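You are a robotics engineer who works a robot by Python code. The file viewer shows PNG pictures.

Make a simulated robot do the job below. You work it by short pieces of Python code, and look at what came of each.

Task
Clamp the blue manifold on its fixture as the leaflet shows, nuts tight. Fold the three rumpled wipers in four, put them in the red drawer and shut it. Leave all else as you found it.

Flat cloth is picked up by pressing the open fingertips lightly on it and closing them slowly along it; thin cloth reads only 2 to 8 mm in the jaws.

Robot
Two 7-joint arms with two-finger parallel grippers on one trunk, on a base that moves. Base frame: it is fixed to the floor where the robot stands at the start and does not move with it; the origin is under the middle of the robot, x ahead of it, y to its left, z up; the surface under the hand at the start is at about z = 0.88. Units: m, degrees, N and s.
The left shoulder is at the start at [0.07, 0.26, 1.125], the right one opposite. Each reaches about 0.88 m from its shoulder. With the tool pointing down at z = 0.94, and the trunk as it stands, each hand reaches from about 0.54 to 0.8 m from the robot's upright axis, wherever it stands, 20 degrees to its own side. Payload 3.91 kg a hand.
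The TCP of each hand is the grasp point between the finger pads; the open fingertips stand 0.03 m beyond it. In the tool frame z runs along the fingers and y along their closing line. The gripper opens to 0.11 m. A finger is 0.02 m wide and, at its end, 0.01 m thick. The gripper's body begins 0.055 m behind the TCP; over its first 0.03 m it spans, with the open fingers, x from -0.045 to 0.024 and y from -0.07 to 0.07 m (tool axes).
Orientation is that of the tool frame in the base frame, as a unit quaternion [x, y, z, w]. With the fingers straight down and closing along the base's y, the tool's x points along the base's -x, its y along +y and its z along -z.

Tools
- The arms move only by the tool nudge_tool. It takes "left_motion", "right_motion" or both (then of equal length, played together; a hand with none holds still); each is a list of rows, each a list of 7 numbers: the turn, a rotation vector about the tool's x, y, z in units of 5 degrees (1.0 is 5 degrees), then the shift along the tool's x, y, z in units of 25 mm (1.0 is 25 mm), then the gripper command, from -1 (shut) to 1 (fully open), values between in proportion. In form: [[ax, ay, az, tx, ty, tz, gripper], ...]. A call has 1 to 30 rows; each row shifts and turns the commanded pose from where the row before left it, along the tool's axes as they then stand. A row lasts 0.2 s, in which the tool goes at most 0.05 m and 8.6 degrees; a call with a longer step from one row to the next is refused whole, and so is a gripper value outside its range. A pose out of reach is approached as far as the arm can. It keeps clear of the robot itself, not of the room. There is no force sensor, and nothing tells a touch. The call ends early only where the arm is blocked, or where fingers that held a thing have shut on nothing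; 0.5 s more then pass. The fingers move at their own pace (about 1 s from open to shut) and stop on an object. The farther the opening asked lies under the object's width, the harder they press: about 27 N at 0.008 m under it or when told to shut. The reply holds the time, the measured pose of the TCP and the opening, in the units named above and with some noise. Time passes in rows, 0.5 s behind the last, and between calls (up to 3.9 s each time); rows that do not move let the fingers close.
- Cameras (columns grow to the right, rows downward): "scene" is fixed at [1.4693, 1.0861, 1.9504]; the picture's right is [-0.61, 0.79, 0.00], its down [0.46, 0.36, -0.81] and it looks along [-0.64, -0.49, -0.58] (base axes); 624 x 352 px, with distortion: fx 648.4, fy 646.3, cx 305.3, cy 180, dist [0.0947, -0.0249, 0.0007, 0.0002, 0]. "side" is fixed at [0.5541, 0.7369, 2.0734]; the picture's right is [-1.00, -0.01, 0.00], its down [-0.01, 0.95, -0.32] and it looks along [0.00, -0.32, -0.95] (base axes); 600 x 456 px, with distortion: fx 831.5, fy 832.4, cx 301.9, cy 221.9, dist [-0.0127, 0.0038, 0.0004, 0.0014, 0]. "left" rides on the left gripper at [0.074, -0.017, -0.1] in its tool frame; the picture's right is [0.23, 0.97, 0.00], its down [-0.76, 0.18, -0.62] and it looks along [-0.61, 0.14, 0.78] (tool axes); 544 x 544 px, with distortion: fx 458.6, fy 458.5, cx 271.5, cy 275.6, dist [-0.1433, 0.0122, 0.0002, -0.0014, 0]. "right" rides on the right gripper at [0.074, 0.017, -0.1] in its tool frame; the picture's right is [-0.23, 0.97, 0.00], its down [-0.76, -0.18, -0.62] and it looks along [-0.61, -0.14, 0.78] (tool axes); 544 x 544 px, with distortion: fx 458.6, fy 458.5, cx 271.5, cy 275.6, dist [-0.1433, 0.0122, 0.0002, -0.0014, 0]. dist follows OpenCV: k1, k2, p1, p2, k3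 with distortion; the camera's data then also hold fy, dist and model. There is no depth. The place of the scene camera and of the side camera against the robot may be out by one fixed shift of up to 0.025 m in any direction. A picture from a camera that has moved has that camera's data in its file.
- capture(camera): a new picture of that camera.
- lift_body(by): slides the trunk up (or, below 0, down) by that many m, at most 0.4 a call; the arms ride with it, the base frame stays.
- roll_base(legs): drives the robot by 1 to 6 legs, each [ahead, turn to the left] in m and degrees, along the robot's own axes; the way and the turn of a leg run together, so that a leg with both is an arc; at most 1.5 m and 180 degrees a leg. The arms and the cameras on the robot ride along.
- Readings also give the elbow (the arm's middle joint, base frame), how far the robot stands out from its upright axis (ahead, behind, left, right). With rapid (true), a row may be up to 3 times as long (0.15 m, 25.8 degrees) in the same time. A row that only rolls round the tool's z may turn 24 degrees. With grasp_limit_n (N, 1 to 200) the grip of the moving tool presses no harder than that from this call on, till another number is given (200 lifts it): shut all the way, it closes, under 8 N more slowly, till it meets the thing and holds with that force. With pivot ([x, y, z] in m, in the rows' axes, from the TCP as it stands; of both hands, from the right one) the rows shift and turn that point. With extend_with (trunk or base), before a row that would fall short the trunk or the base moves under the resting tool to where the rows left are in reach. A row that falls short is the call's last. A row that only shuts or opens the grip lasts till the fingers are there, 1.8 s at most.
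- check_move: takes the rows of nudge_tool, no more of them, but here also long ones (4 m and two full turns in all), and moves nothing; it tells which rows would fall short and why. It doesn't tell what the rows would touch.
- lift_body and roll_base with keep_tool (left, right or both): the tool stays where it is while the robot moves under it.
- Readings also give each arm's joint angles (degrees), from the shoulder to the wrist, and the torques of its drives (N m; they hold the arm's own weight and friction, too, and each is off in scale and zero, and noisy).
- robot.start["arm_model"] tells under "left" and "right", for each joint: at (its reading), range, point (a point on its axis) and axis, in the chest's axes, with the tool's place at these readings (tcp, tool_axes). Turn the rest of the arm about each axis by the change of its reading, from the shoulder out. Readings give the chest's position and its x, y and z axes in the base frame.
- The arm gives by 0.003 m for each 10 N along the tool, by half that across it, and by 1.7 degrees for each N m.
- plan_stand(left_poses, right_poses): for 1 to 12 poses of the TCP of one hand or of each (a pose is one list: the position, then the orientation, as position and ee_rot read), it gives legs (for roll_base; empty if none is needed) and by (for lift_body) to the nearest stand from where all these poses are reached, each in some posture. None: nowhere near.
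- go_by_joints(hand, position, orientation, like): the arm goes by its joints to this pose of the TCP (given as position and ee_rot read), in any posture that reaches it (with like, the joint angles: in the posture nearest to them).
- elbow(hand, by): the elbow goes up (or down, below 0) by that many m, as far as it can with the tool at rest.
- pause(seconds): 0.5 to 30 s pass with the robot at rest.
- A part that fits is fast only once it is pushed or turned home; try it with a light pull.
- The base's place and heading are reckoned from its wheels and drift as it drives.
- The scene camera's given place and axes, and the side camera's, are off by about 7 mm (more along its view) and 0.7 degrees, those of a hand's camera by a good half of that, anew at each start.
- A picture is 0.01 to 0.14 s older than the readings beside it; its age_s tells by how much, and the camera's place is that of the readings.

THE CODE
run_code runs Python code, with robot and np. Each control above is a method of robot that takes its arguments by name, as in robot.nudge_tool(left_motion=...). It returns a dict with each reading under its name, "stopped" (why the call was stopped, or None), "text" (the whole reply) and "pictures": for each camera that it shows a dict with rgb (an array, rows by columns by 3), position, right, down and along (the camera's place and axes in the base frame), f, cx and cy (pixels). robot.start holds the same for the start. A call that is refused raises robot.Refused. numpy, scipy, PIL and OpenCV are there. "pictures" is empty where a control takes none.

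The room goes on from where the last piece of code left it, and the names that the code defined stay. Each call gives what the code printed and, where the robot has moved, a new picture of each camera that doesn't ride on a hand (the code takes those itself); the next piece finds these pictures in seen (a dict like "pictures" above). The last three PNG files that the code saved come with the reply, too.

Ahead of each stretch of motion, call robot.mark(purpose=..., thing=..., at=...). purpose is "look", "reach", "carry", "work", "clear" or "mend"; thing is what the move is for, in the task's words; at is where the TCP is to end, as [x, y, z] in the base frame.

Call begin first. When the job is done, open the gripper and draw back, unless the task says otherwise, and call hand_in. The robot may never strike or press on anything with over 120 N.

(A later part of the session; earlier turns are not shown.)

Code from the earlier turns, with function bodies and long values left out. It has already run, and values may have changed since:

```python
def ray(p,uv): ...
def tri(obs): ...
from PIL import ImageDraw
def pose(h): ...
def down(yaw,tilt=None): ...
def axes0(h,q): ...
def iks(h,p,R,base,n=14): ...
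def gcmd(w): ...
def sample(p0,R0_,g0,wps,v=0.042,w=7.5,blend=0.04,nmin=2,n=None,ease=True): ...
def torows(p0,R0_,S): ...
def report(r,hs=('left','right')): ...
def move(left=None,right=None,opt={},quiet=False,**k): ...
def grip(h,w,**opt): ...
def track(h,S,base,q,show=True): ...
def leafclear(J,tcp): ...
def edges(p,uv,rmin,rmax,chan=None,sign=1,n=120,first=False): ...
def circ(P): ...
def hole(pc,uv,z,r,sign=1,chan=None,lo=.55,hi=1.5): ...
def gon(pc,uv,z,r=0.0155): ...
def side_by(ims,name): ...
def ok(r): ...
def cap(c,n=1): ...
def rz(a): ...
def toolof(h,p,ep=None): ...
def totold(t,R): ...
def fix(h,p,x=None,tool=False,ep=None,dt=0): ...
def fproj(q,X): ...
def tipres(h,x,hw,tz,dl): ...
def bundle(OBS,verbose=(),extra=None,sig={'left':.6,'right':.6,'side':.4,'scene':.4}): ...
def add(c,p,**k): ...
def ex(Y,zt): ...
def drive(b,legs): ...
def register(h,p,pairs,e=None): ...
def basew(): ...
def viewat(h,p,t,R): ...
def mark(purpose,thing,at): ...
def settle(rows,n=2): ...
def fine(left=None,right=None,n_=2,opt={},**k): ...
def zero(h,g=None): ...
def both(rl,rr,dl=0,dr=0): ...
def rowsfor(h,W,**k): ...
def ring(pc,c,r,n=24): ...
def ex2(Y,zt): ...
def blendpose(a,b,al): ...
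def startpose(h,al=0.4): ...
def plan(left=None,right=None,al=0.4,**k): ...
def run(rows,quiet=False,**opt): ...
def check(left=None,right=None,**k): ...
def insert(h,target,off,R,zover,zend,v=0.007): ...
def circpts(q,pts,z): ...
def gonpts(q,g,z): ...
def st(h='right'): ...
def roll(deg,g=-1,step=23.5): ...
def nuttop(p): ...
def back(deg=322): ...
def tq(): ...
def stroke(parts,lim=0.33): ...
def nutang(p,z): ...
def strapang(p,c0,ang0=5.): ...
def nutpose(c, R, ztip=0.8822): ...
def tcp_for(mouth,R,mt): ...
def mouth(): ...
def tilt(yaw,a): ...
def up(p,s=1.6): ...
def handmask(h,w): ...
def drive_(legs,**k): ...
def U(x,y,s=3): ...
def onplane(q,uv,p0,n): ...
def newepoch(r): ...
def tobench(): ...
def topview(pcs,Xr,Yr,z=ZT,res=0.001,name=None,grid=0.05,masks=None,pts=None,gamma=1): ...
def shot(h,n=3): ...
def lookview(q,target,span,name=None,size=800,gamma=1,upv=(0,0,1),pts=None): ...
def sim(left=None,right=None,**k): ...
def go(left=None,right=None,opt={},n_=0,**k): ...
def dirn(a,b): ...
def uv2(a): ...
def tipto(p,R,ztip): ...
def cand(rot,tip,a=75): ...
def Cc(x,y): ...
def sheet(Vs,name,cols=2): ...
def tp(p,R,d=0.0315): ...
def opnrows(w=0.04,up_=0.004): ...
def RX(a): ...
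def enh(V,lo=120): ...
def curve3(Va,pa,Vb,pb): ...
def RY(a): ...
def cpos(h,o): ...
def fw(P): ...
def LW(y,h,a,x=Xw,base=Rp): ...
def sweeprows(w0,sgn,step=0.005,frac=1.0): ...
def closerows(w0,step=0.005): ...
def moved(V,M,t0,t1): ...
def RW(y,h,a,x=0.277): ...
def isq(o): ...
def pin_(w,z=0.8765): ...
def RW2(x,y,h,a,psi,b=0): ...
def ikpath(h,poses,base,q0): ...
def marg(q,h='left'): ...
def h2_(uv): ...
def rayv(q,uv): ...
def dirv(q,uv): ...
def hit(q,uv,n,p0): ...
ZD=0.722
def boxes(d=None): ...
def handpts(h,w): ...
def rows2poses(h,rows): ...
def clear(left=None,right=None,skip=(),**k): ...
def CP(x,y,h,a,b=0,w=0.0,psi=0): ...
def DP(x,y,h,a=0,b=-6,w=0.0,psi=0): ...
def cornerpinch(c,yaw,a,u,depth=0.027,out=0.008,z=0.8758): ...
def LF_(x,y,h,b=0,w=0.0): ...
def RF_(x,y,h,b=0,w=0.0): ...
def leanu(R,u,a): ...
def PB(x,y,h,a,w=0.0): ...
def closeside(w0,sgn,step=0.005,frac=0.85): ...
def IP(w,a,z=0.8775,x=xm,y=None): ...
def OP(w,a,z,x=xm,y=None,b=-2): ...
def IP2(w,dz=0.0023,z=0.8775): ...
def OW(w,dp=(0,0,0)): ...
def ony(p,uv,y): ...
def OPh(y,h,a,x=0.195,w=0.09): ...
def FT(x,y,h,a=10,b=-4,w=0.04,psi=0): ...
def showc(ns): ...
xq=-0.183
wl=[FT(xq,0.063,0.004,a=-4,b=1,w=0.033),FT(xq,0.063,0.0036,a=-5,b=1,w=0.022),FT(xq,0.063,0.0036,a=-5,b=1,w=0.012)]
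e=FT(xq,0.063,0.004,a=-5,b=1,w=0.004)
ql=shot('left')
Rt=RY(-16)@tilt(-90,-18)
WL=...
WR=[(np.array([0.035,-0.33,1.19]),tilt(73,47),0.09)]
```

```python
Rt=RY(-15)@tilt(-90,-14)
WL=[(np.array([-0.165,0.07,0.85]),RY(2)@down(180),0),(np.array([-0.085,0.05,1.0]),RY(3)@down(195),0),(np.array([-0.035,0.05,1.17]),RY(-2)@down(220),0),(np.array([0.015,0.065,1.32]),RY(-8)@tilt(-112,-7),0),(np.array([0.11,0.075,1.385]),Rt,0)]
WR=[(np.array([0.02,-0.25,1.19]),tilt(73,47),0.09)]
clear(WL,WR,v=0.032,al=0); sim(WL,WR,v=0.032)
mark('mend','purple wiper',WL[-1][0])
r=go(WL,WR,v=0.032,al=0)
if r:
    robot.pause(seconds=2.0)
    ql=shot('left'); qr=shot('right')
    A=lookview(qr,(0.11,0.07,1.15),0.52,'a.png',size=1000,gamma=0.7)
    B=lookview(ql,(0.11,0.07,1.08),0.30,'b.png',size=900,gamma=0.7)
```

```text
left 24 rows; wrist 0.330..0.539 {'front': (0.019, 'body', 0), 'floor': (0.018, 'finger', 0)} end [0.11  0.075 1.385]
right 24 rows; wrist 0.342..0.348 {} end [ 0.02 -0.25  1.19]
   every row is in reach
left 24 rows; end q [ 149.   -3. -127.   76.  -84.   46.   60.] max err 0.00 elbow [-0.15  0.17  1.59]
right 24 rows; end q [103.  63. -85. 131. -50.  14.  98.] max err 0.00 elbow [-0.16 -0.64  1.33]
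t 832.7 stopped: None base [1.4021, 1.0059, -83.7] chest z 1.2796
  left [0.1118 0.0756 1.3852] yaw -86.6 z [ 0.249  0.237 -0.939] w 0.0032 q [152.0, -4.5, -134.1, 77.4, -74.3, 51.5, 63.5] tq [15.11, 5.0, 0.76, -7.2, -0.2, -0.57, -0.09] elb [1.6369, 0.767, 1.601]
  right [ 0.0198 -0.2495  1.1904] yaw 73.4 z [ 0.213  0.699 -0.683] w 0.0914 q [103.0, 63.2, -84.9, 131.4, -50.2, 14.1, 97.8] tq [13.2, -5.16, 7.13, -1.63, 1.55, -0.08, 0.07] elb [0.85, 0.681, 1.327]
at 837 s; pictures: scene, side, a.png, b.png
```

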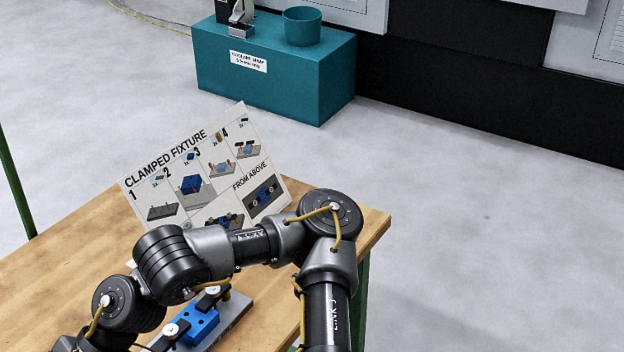

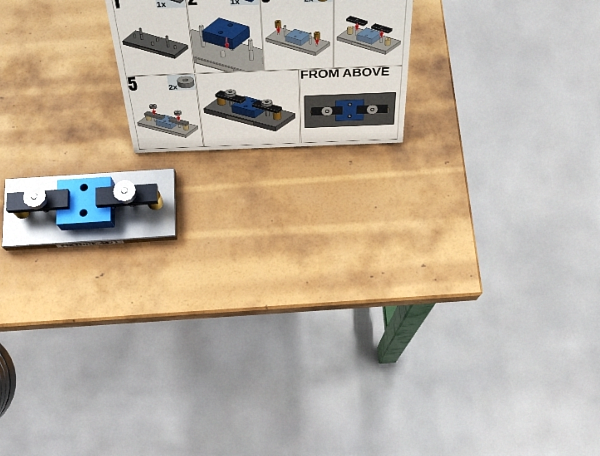

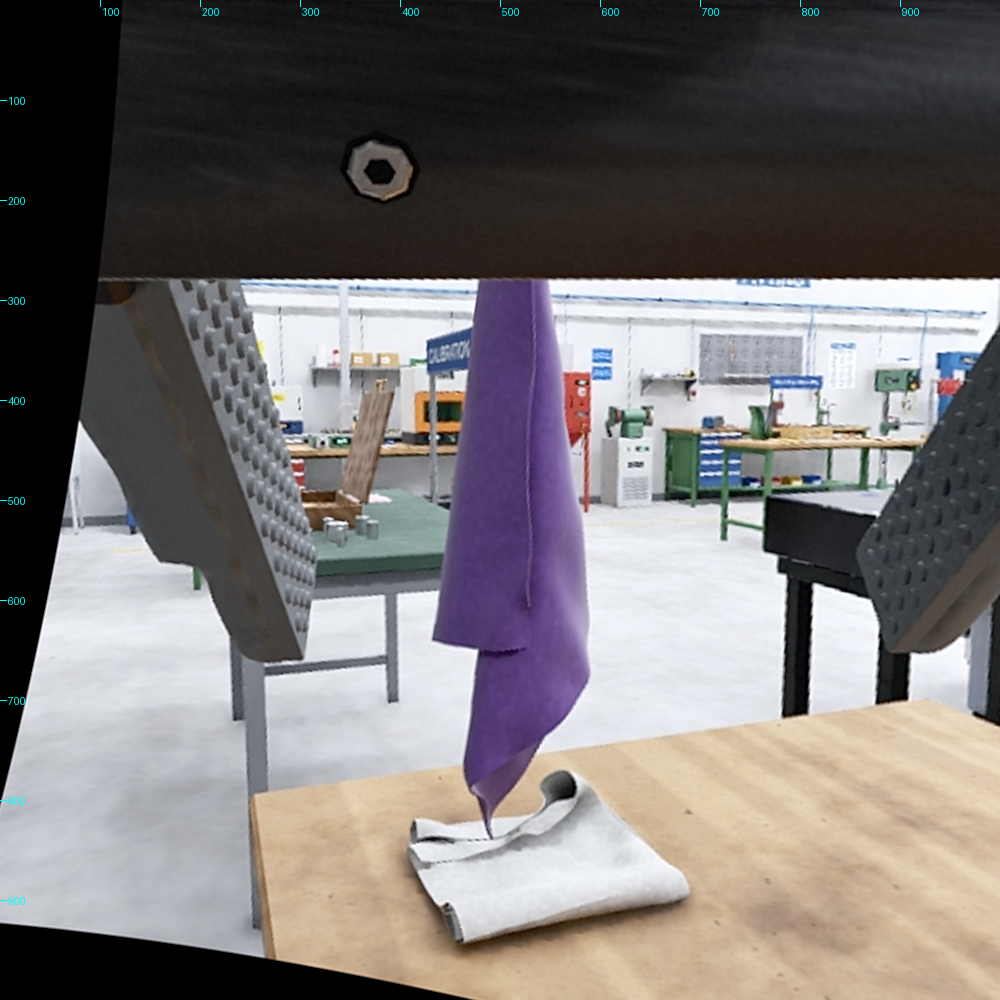

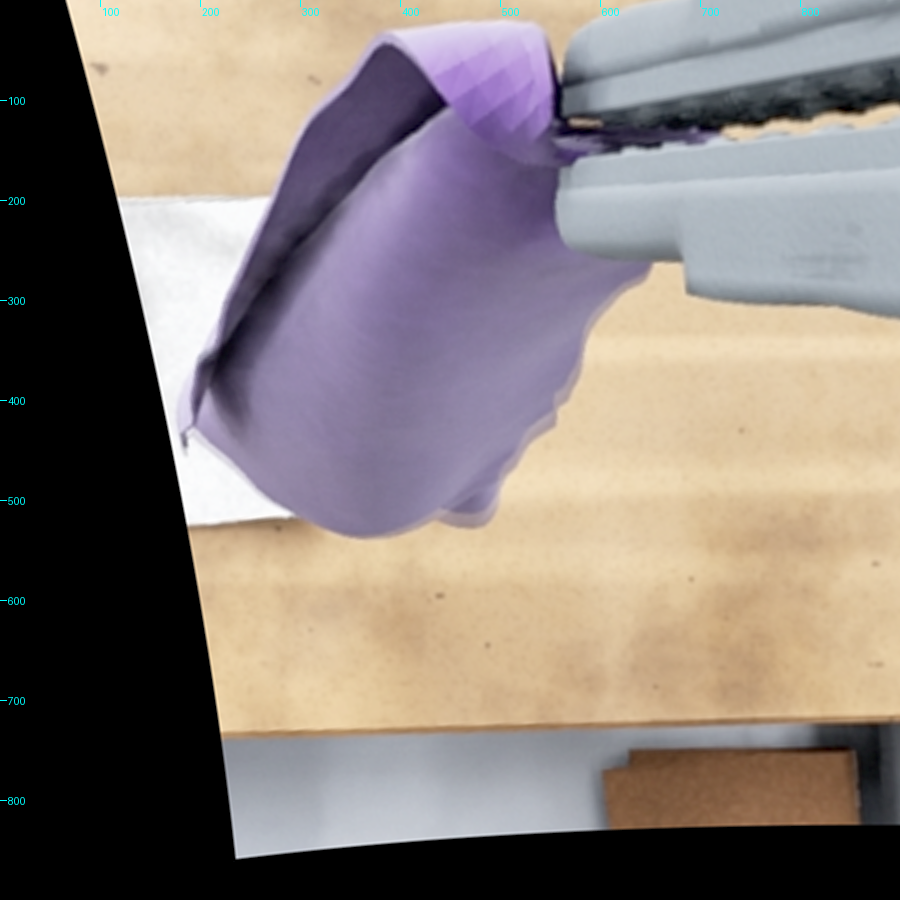

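```python
robot.pause(seconds=2.0)
ql=shot('left',1); qr=shot('right',1)
A=lookview(qr,(0.12,0.05,1.08),0.20,'a.png',size=1000,gamma=0.6)
B=lookview(ql,(0.115,0.07,1.08),0.26,'b.png',size=1000,gamma=0.8)
print(ql['position'],qr['position'])
```

```text
[0.0702 0.123  1.4936] [-0.0327 -0.3546  1.2014]
at 839 s; pictures: scene, side, a.png, b.png
```

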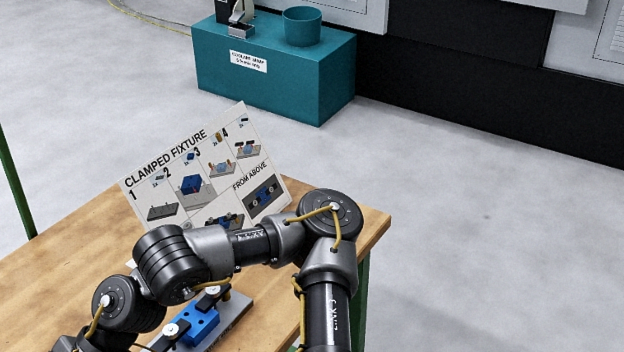

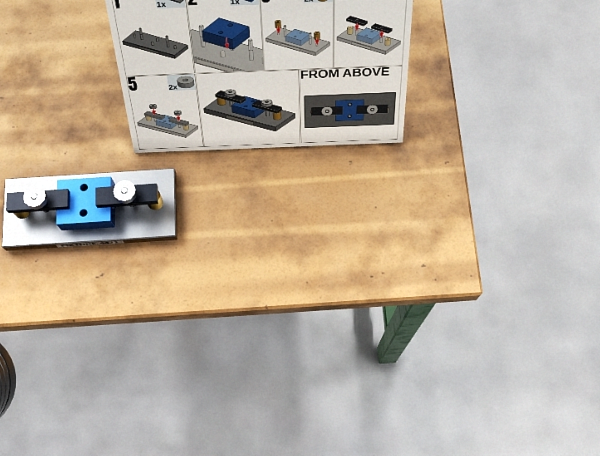

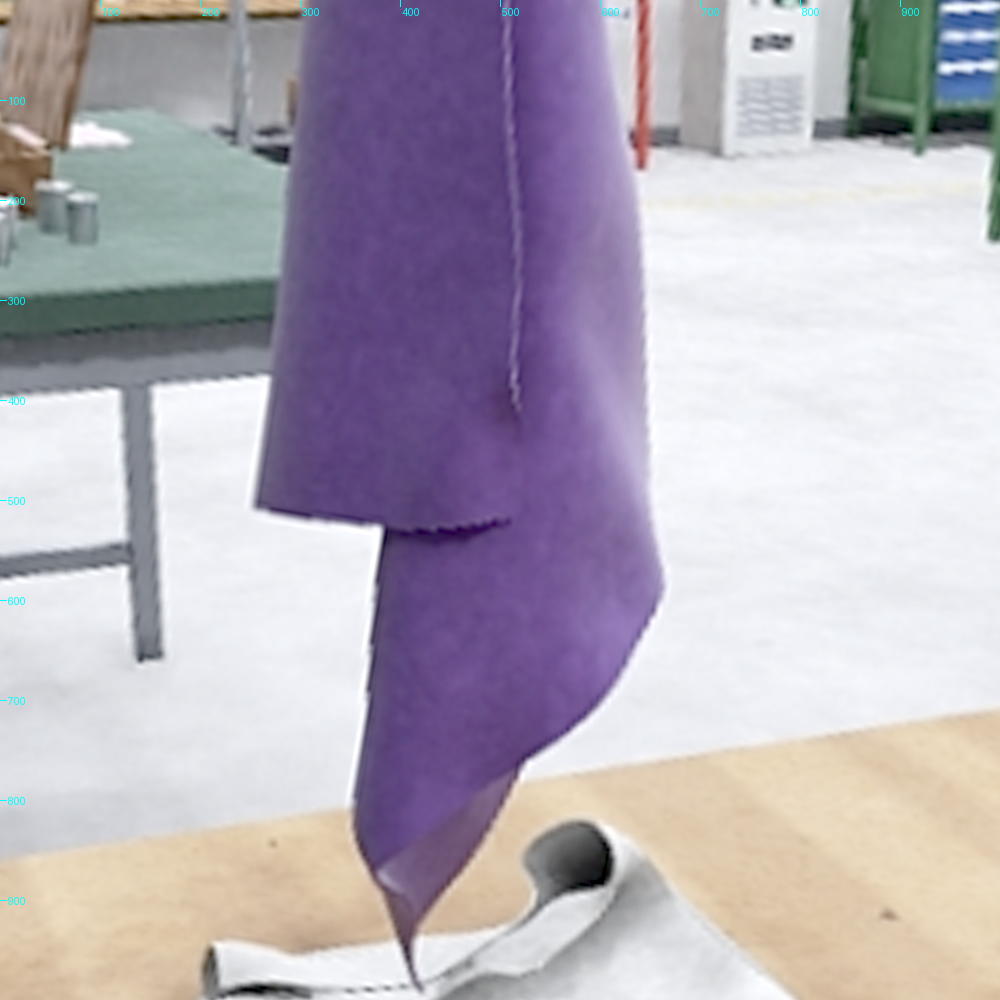

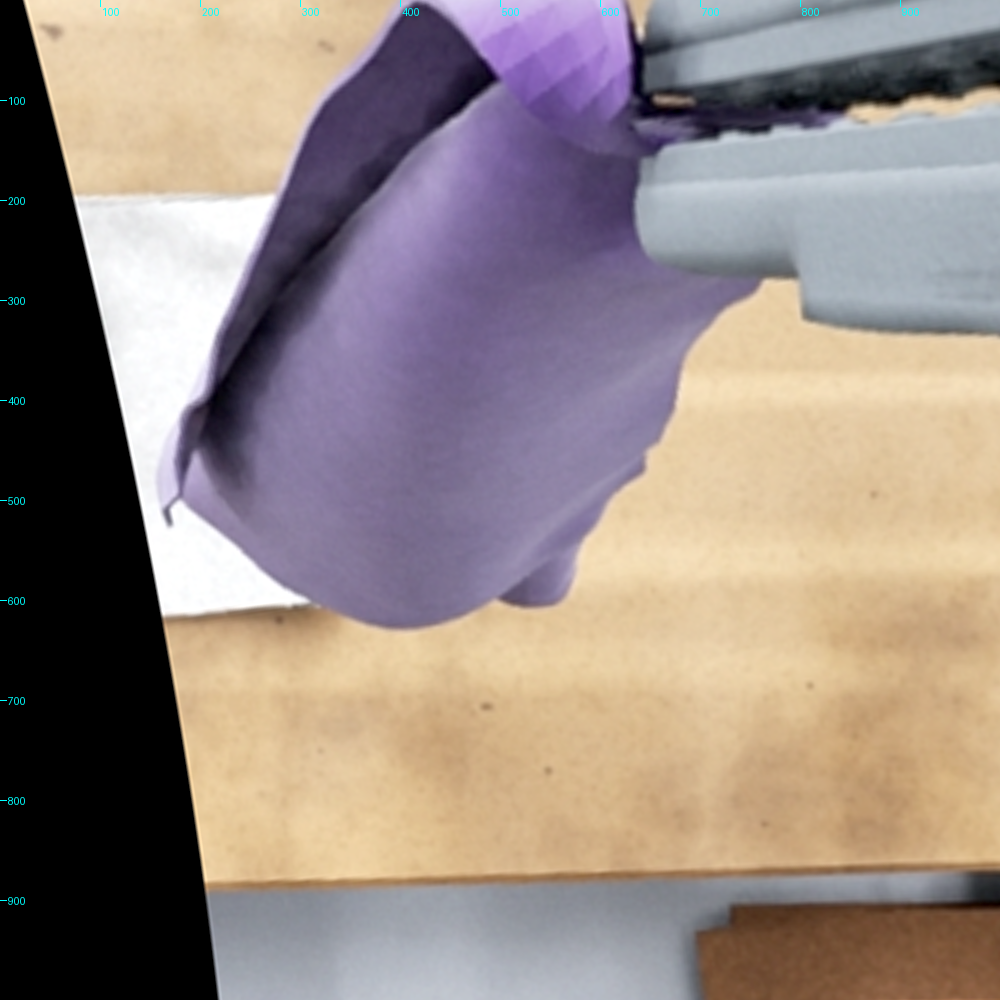

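```python
B=lookview(ql,(0.125,0.04,1.10),0.30,None,size=1000,gamma=0.8)
im=B['im'].copy();d=ImageDraw.Draw(im)
for uv,col in [((512,520),'lime'),((255,508),'red'),((662,585),'yellow'),((420,990),'cyan'),((512,200),'white')]:
    dd=ray(A,uv)[0];o=np.array(A['position'])
    for y in np.arange(-0.02,0.161,0.01):
        P=o+dd*(y-o[1])/dd[1]; x_,y_=fproj(B,P[None])[0]; d.ellipse([x_-2,y_-2,x_+2,y_+2],fill=col)
        if round(y*100)%4==0: d.text((x_+3,y_),'%.2f'%y,fill=col)
    print(uv,[np.round(o+dd*(y-o[1])/dd[1],3) for y in (0.0,0.04,0.08)])
im.save('b.png')
```

```text
(512, 520) [array([0.103, 0.   , 1.091]), array([0.119, 0.04 , 1.079]), array([0.134, 0.08 , 1.066])]
(255, 508) [array([0.057, 0.   , 1.098]), array([0.067, 0.04 , 1.086]), array([0.077, 0.08 , 1.075])]
(662, 585) [array([0.133, 0.   , 1.076]), array([0.151, 0.04 , 1.062]), array([0.17 , 0.08 , 1.047])]
(420, 990) [array([0.085, 0.   , 1.003]), array([0.099, 0.04 , 0.981]), array([0.112, 0.08 , 0.958])]
(512, 200) [array([0.103, 0.   , 1.148]), array([0.119, 0.04 , 1.141]), array([0.134, 0.08 , 1.135])]
at 839 s; pictures: b.png
```

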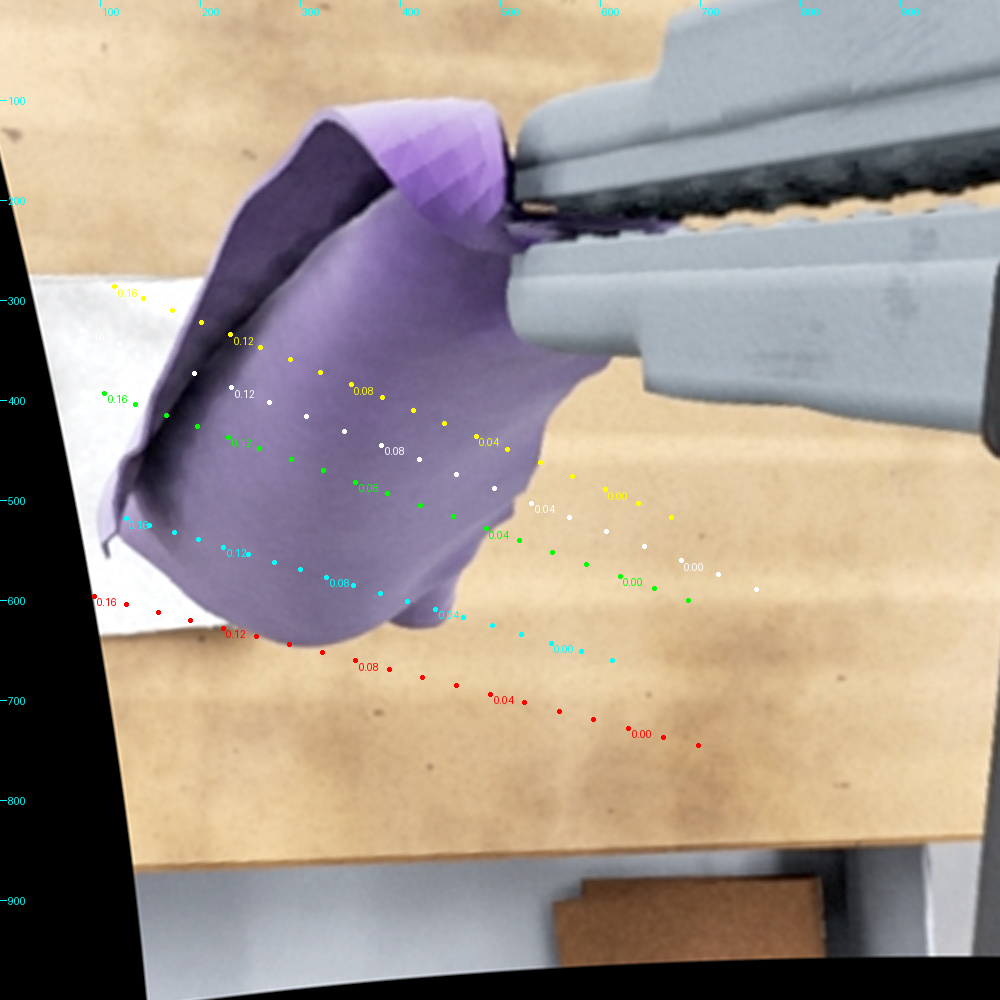

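```python
tL,RL=pose('left');tipL=tL+RL[:,2]*0.027
R2=RY(-15)@RX(8)@down(-90-55);t2=tipL+[0,-0.005,0.0]-R2[:,2]*0.027
WL=[(t2,R2,0)];WR=[(np.array([0.06,-0.16,1.135]),tilt(80,62),0.06)]
clear(WL,WR,w=6); sim(WL,WR,w=6)
mark('mend','purple wiper',WR[-1][0])
r=go(WL,WR,w=6)
if r:
    robot.pause(seconds=2.5)
    ql=shot('left',1); qr=shot('right',1)
    A=lookview(qr,(0.10,0.05,1.08),0.22,'a.png',size=1000,gamma=0.6)
    B=lookview(ql,(0.115,0.07,1.08),0.28,'b.png',size=1000,gamma=0.8)
    print(ql['position'],qr['position'])
```

```text
left 11 rows; wrist 0.536..0.540 {} end [0.111 0.073 1.386]
right 11 rows; wrist 0.347..0.392 {} end [ 0.06  -0.16   1.135]
   every row is in reach
left 11 rows; end q [ 156.   -2. -139.   83.  -58.   55.   19.] max err 0.00 elbow [-0.19  0.17  1.61]
right 11 rows; end q [ 85.  53. -87. 122. -30.   8.  82.] max err 0.00 elbow [-0.1  -0.6   1.26]
t 841.8 stopped: None base [1.4021, 1.0059, -83.8] chest z 1.28
  left [0.1124 0.0736 1.3852] yaw -143.5 z [ 0.257  0.138 -0.957] w 0.0032 q [152.6, -0.4, -133.0, 80.6, -67.7, 51.5, 13.6] tq [14.78, 3.87, 0.96, -7.59, -0.13, -0.39, -0.09] elb [1.664, 0.773, 1.606]
  right [ 0.0592 -0.1595  1.1352] yaw 79.4 z [ 0.156  0.868 -0.471] w 0.0603 q [85.4, 53.0, -87.5, 122.0, -29.3, 7.6, 82.6] tq [16.63, -0.67, 8.65, 0.81, 1.86, -0.07, 0.19] elb [0.896, 0.627, 1.261]
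[0.1358 0.1117 1.5022] [ 0.0194 -0.2688  1.1159]
at 846 s; pictures: scene, side, a.png, b.png
```

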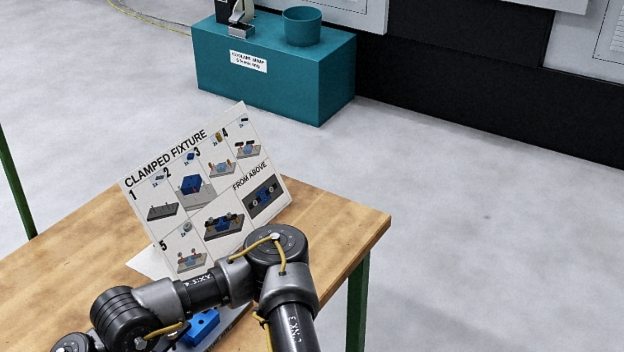

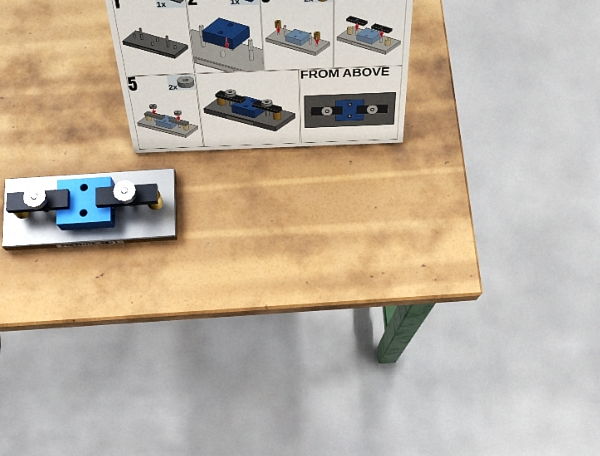

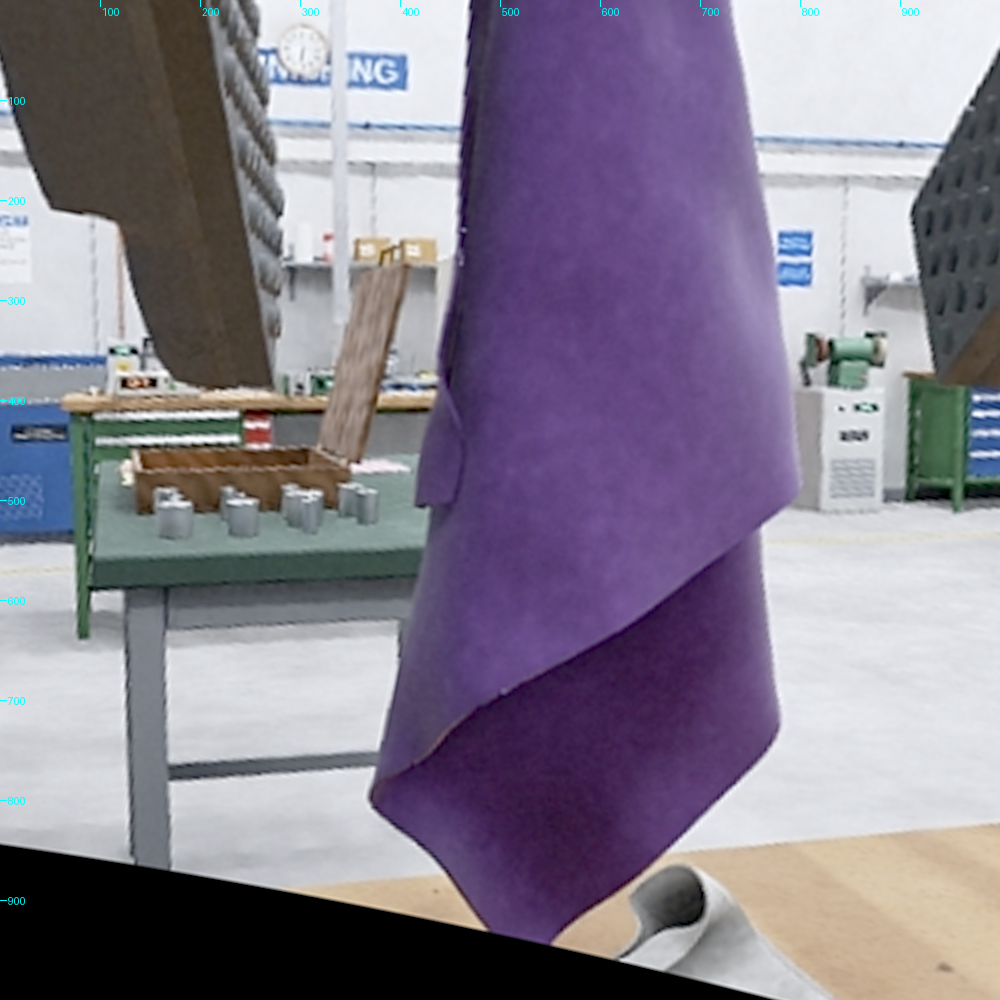

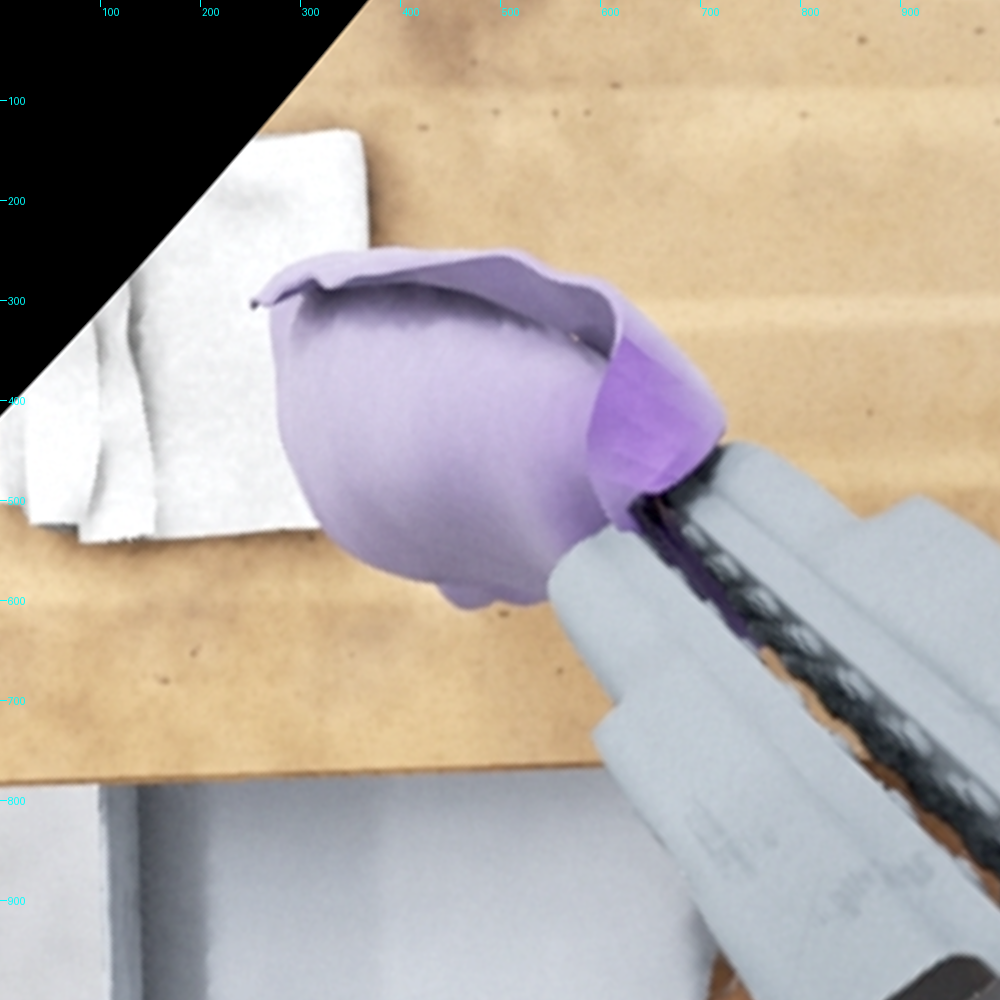

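```python
tL,RL=pose('left');tipL=tL+RL[:,2]*0.027
def HL(yaw,dp,b=-15,a=8):
    R=RY(b)@RX(a)@down(yaw); return (tipL+np.array(dp)-R[:,2]*0.027,R,0)
WL=[HL(-220,[-0.01,0,0.003]),HL(-300,[-0.02,0,0.005])]
WR=[(np.array([0.135,-0.145,1.135]),tilt(105,64),0.05)]
clear(WL,WR,w=7); sim(WL,WR,w=7)
```

```text
left 24 rows; wrist 0.524..0.536 {} end [0.093 0.074 1.39 ]
right 24 rows; wrist 0.395..0.540 {} end [ 0.135 -0.145  1.135]
   every row is in reach
left 24 rows; end q [ 163.   -4. -147.   90.  -41.   58. -125.] max err 0.00 elbow [-0.22  0.16  1.63]
right 24 rows; end q [ 91.  37. -95.  86. -35.  48.  59.] max err 0.00 elbow [-0.03 -0.51  1.28]
at 846 s; pictures: scene, side
```

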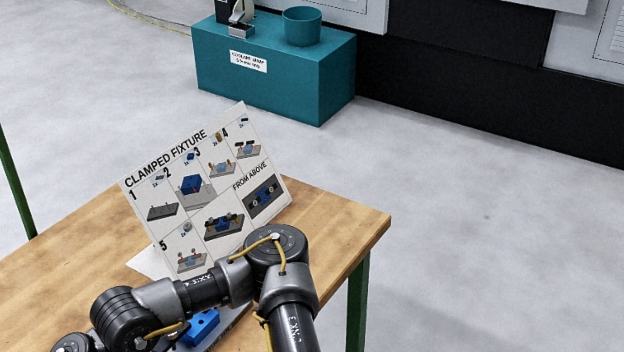

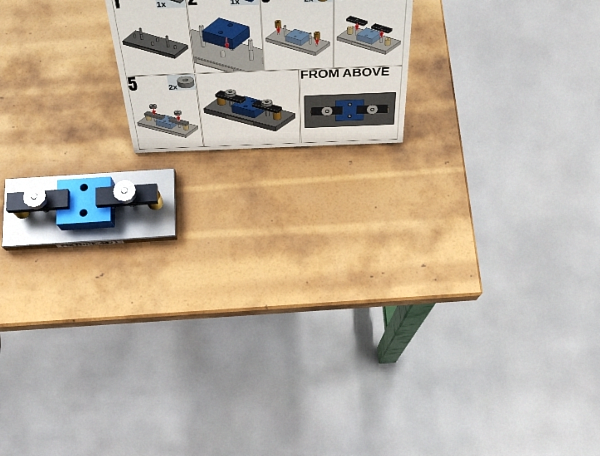

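```python
WL=[HL(-230,[-0.005,0,0.003],-8,4),HL(-328,[-0.01,0,0.003],0,0)]
WR=[(np.array([0.10,-0.15,1.135]),tilt(93,64),0.05)]
clear(WL,WR,w=7); sim(WL,WR,w=7)
mark('mend','purple wiper',WR[-1][0])
r=go(WL,WR,w=7)
if r:
    robot.pause(seconds=3.0)
    ql=shot('left',1); qr=shot('right',1)
    A=lookview(qr,(0.11,0.03,1.09),0.20,'a.png',size=1000,gamma=0.6)
    B=lookview(ql,(0.11,0.06,1.08),0.26,'b.png',size=1000,gamma=0.8)
    print(ql['position'],qr['position'])
```

```text
left 28 rows; wrist 0.536..0.572 {} end [0.109 0.077 1.389]
right 28 rows; wrist 0.393..0.470 {} end [ 0.1   -0.15   1.135]
   every row is in reach
left 28 rows; end q [ 152.   -4. -147.   73.  -56.   75. -172.] max err 0.12 elbow [-0.16  0.17  1.6 ]
right 28 rows; end q [ 87.  46. -89. 104. -31.  29.  71.] max err 0.00 elbow [-0.07 -0.56  1.26]
t 851.8 stopped: None base [1.4021, 1.0059, -83.7] chest z 1.2792
  left [0.1079 0.0777 1.3881] yaw 32.2 z [ 0.005 -0.005 -1.   ] w 0.0029 q [152.0, -3.5, -147.0, 72.3, -55.5, 75.3, -172.2] tq [15.33, 3.2, 0.2, -8.1, -0.07, -0.02, -0.09] elb [1.649, 0.764, 1.599]
  right [ 0.1001 -0.1497  1.1352] yaw 93.5 z [-0.05   0.898 -0.437] w 0.0513 q [86.2, 45.8, -88.3, 104.2, -31.3, 29.0, 70.6] tq [19.6, -1.43, 8.89, 0.5, 1.74, 0.15, 0.08] elb [0.934, 0.597, 1.261]
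[0.0524 0.0284 1.4885] [ 0.0869 -0.2644  1.1114]
at 856 s; pictures: scene, side, a.png, b.png
```

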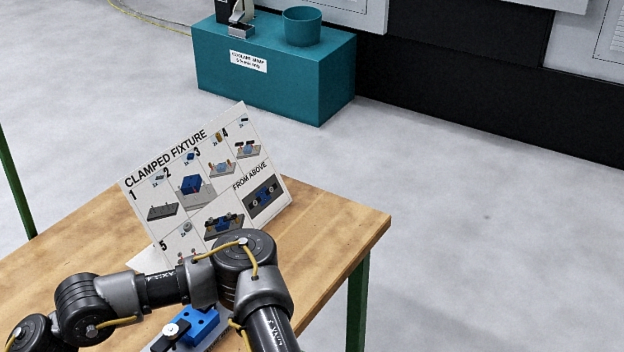

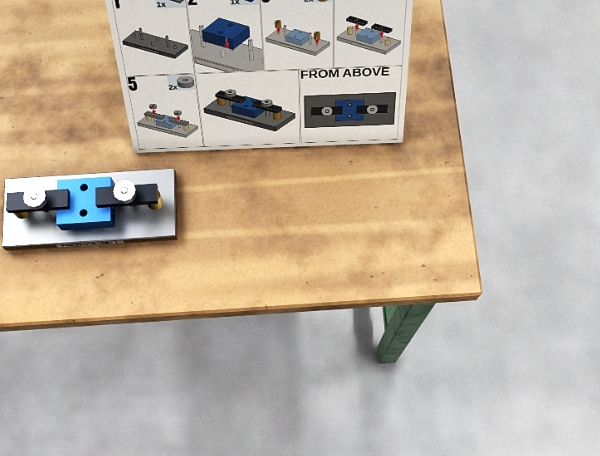

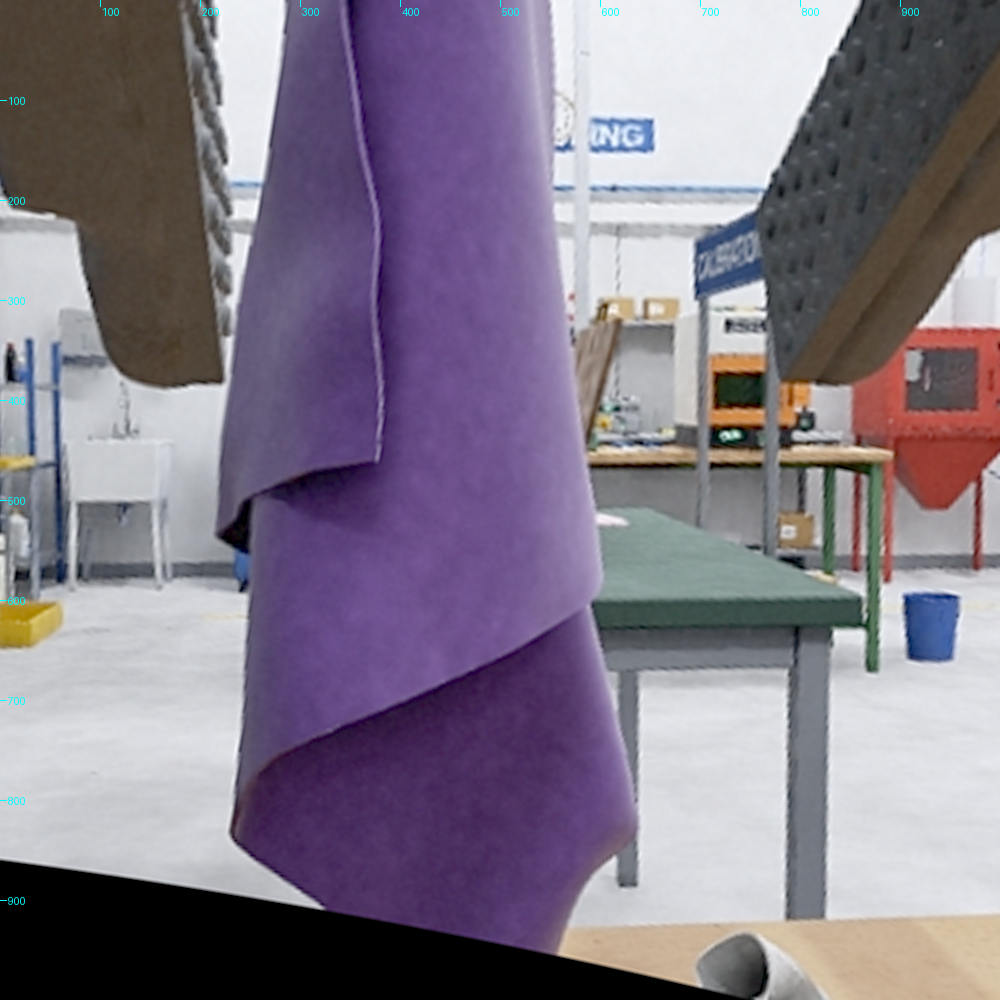

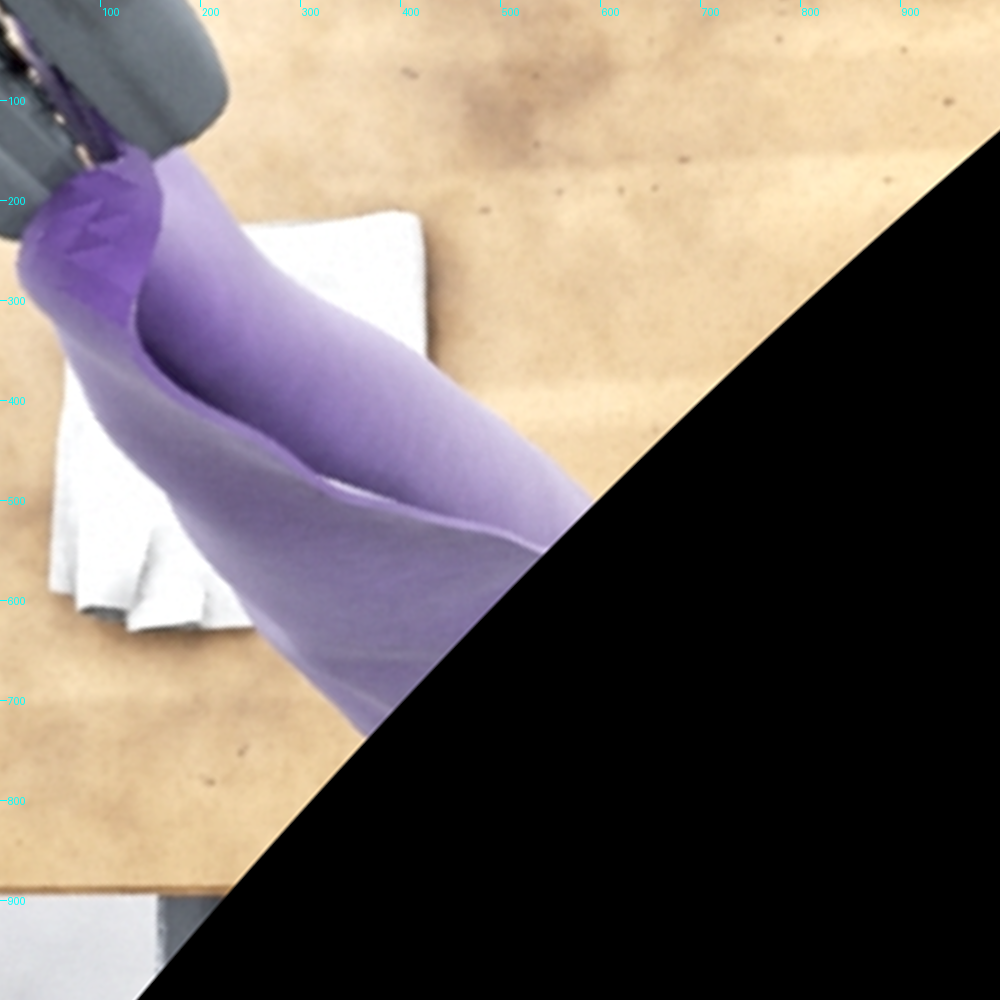

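```python
A1=A
E=curve3(B,[(330,480),(430,515),(540,552)],A1,[(335,-100),(345,0),(360,110),(378,215),(375,300),(383,380),(378,460)])
Ch=np.array([0.086,0.010,1.098]);Rg=tilt(120,76)
g=Ch-Rg[:,0]*0.011+Rg[:,2]*(0.016-0.0315)
WR=[(g-Rg[:,2]*0.085,Rg,0.036)]
clear(None,WR+[(g,Rg,0.03)]); sim(None,WR+[(g,Rg,0.03)])
mark('mend','purple wiper',g)
r=go(None,WR,v=0.03)
robot.pause(seconds=0.8)
qr=shot('right',1)
A2=lookview(qr,Ch,0.12,'a.png',size=900,gamma=0.6,pts=[Ch]); print(qr['position'])
```

```text
(330, 480) [0.085  0.078  1.2228] 0.0085
(430, 515) [0.0826 0.0615 1.217 ] 0.0055
(540, 552) [0.0874 0.0461 1.1489] 0.0015
right 8 rows; wrist 0.484..0.588 {} end [ 0.092 -0.001  1.112]
   every row is in reach
right 8 rows; end q [ 83.  18. -93.  76. -27.  56.  58.] max err 0.00 elbow [ 0.01 -0.4   1.23]
t 857.9 stopped: None base [1.4021, 1.0059, -83.8] chest z 1.2803
  right [ 0.1328 -0.073   1.1333] yaw 119.8 z [-0.485  0.84  -0.243] w 0.0365 q [87.4, 22.3, -97.1, 68.9, -29.8, 68.1, 54.1] tq [23.88, -2.06, 8.49, 0.21, 1.14, 0.39, 0.13] elb [1.076, 0.537, 1.26]
[ 0.1689 -0.1748  1.0866]
at 859 s; pictures: scene, side, a.png
```

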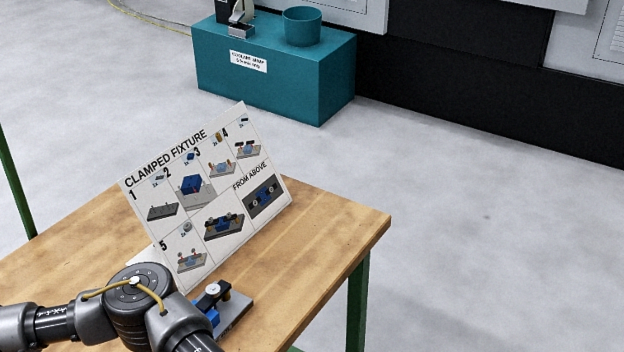

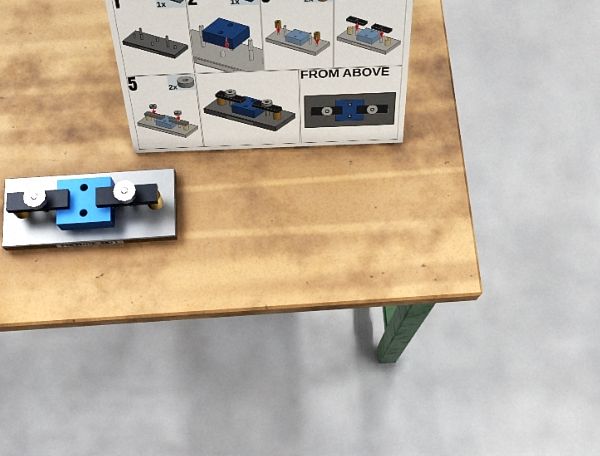

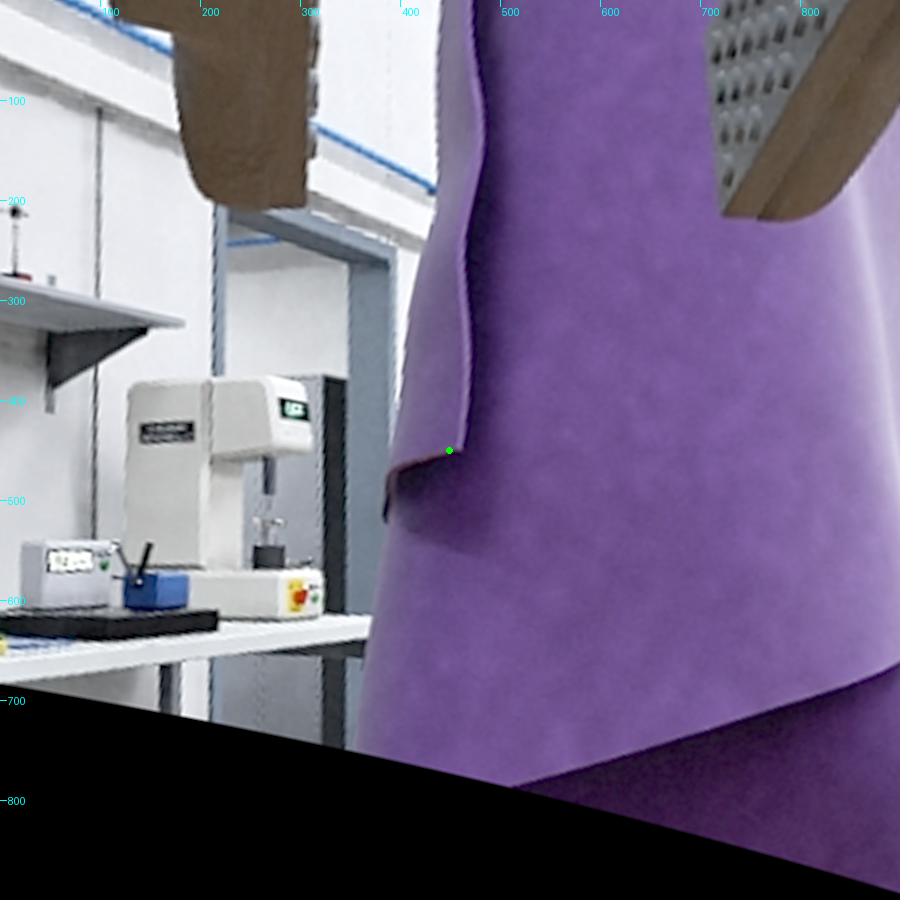

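```python
c,e=tri([(A1,(378,460)),(A2,(460,449))]);print('corner',c.round(4),e)
print('upper bump',tri([(A1,(379,215)),(A2,(482,125))]))
E2=curve3(A2,[(430,456),(400,466),(389,478)],A1,[(378,460),(340,465),(310,472),(280,484),(250,498),(220,535)])
Eb=curve3(A2,[(520,786),(650,745),(800,695)],A1,[(250,780),(300,745),(400,700),(500,655),(598,598)])
S=[]
for i in range(3):
    if i: robot.pause(seconds=0.5)
    S.append(lookview(shot('right',1),c,0.06,size=500,pts=[c],gamma=0.6))
sheet(S,'a.png',cols=3)
```

```text
corner [0.0857 0.014  1.0986] [0.0002, 0.0002]
upper bump (array([0.0861, 0.0209, 1.1449]), [0.0002, 0.0002])
(430, 456) [0.0793 0.0181 1.0978] 0.0
(400, 466) [0.0738 0.0198 1.0965] 0.0
(389, 478) [0.07   0.0239 1.095 ] 0.0
(520, 786) [0.0911 0.0221 1.0522] 0.0001
(650, 745) [0.1078 0.0284 1.058 ] 0.0
(800, 695) [0.1249 0.0454 1.0638] 0.0001
at 860 s; pictures: scene, side, a.png
```

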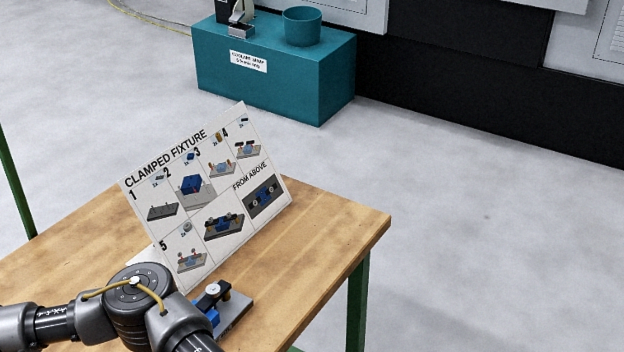

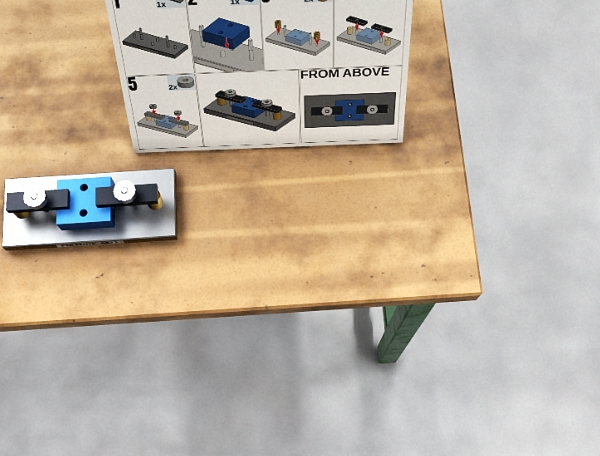

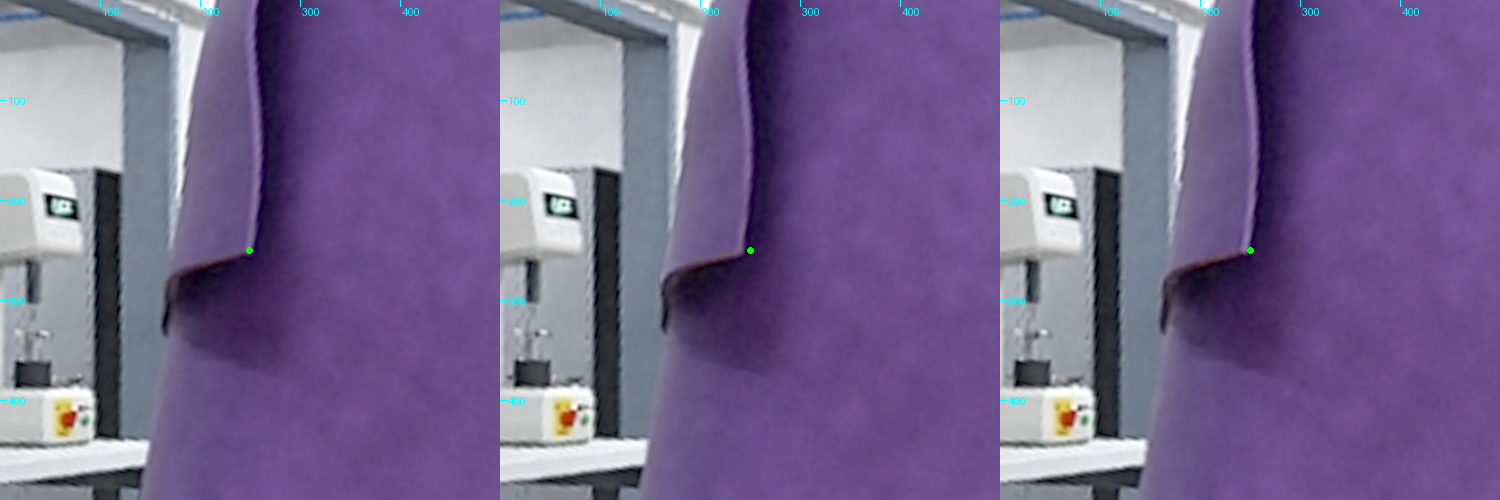

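```python
Rg=tilt(137,72); nrm=np.array([np.sin(np.radians(137)),-np.cos(np.radians(137)),0]) # toward the body of the cloth
print(nrm,Rg[:,1])
wg=0.020
g=c-Rg[:,0]*0.010+Rg[:,2]*(0.016-0.0315)+nrm*(0.0035-wg/2)
WR=[(g-Rg[:,2]*0.032,Rg,wg),(g,Rg,wg)]
clear(None,WR,v=0.014,blend=0.008,w=5); sim(None,WR,v=0.014,blend=0.008,w=5)
mark('mend','purple wiper',g)
r=go(None,WR,v=0.014,blend=0.008,w=5)
qr=shot('right',1)
A3=lookview(qr,c,0.08,'a.png',size=800,gamma=0.6,pts=[c])
```

```text
[0.682  0.7314 0.    ] [-0.682  -0.7314  0.    ]
right 9 rows; wrist 0.600..0.630 {} end [0.09  0.001 1.113]
   every row is in reach
right 9 rows; end q [  91.    7. -109.   61.  -27.   78.   49.] max err 0.00 elbow [ 0.02 -0.33  1.28]
t 862.1 stopped: None base [1.4021, 1.0059, -83.7] chest z 1.2803
  right [0.0902 0.002  1.113 ] yaw 136.6 z [-0.696  0.649 -0.307] w 0.0215 q [91.2, 6.5, -108.5, 60.2, -28.3, 78.7, 48.4] tq [24.69, -1.37, 6.98, -0.84, 1.02, 0.6, 0.12] elb [1.179, 0.53, 1.279]
at 864 s; pictures: scene, side, a.png
```

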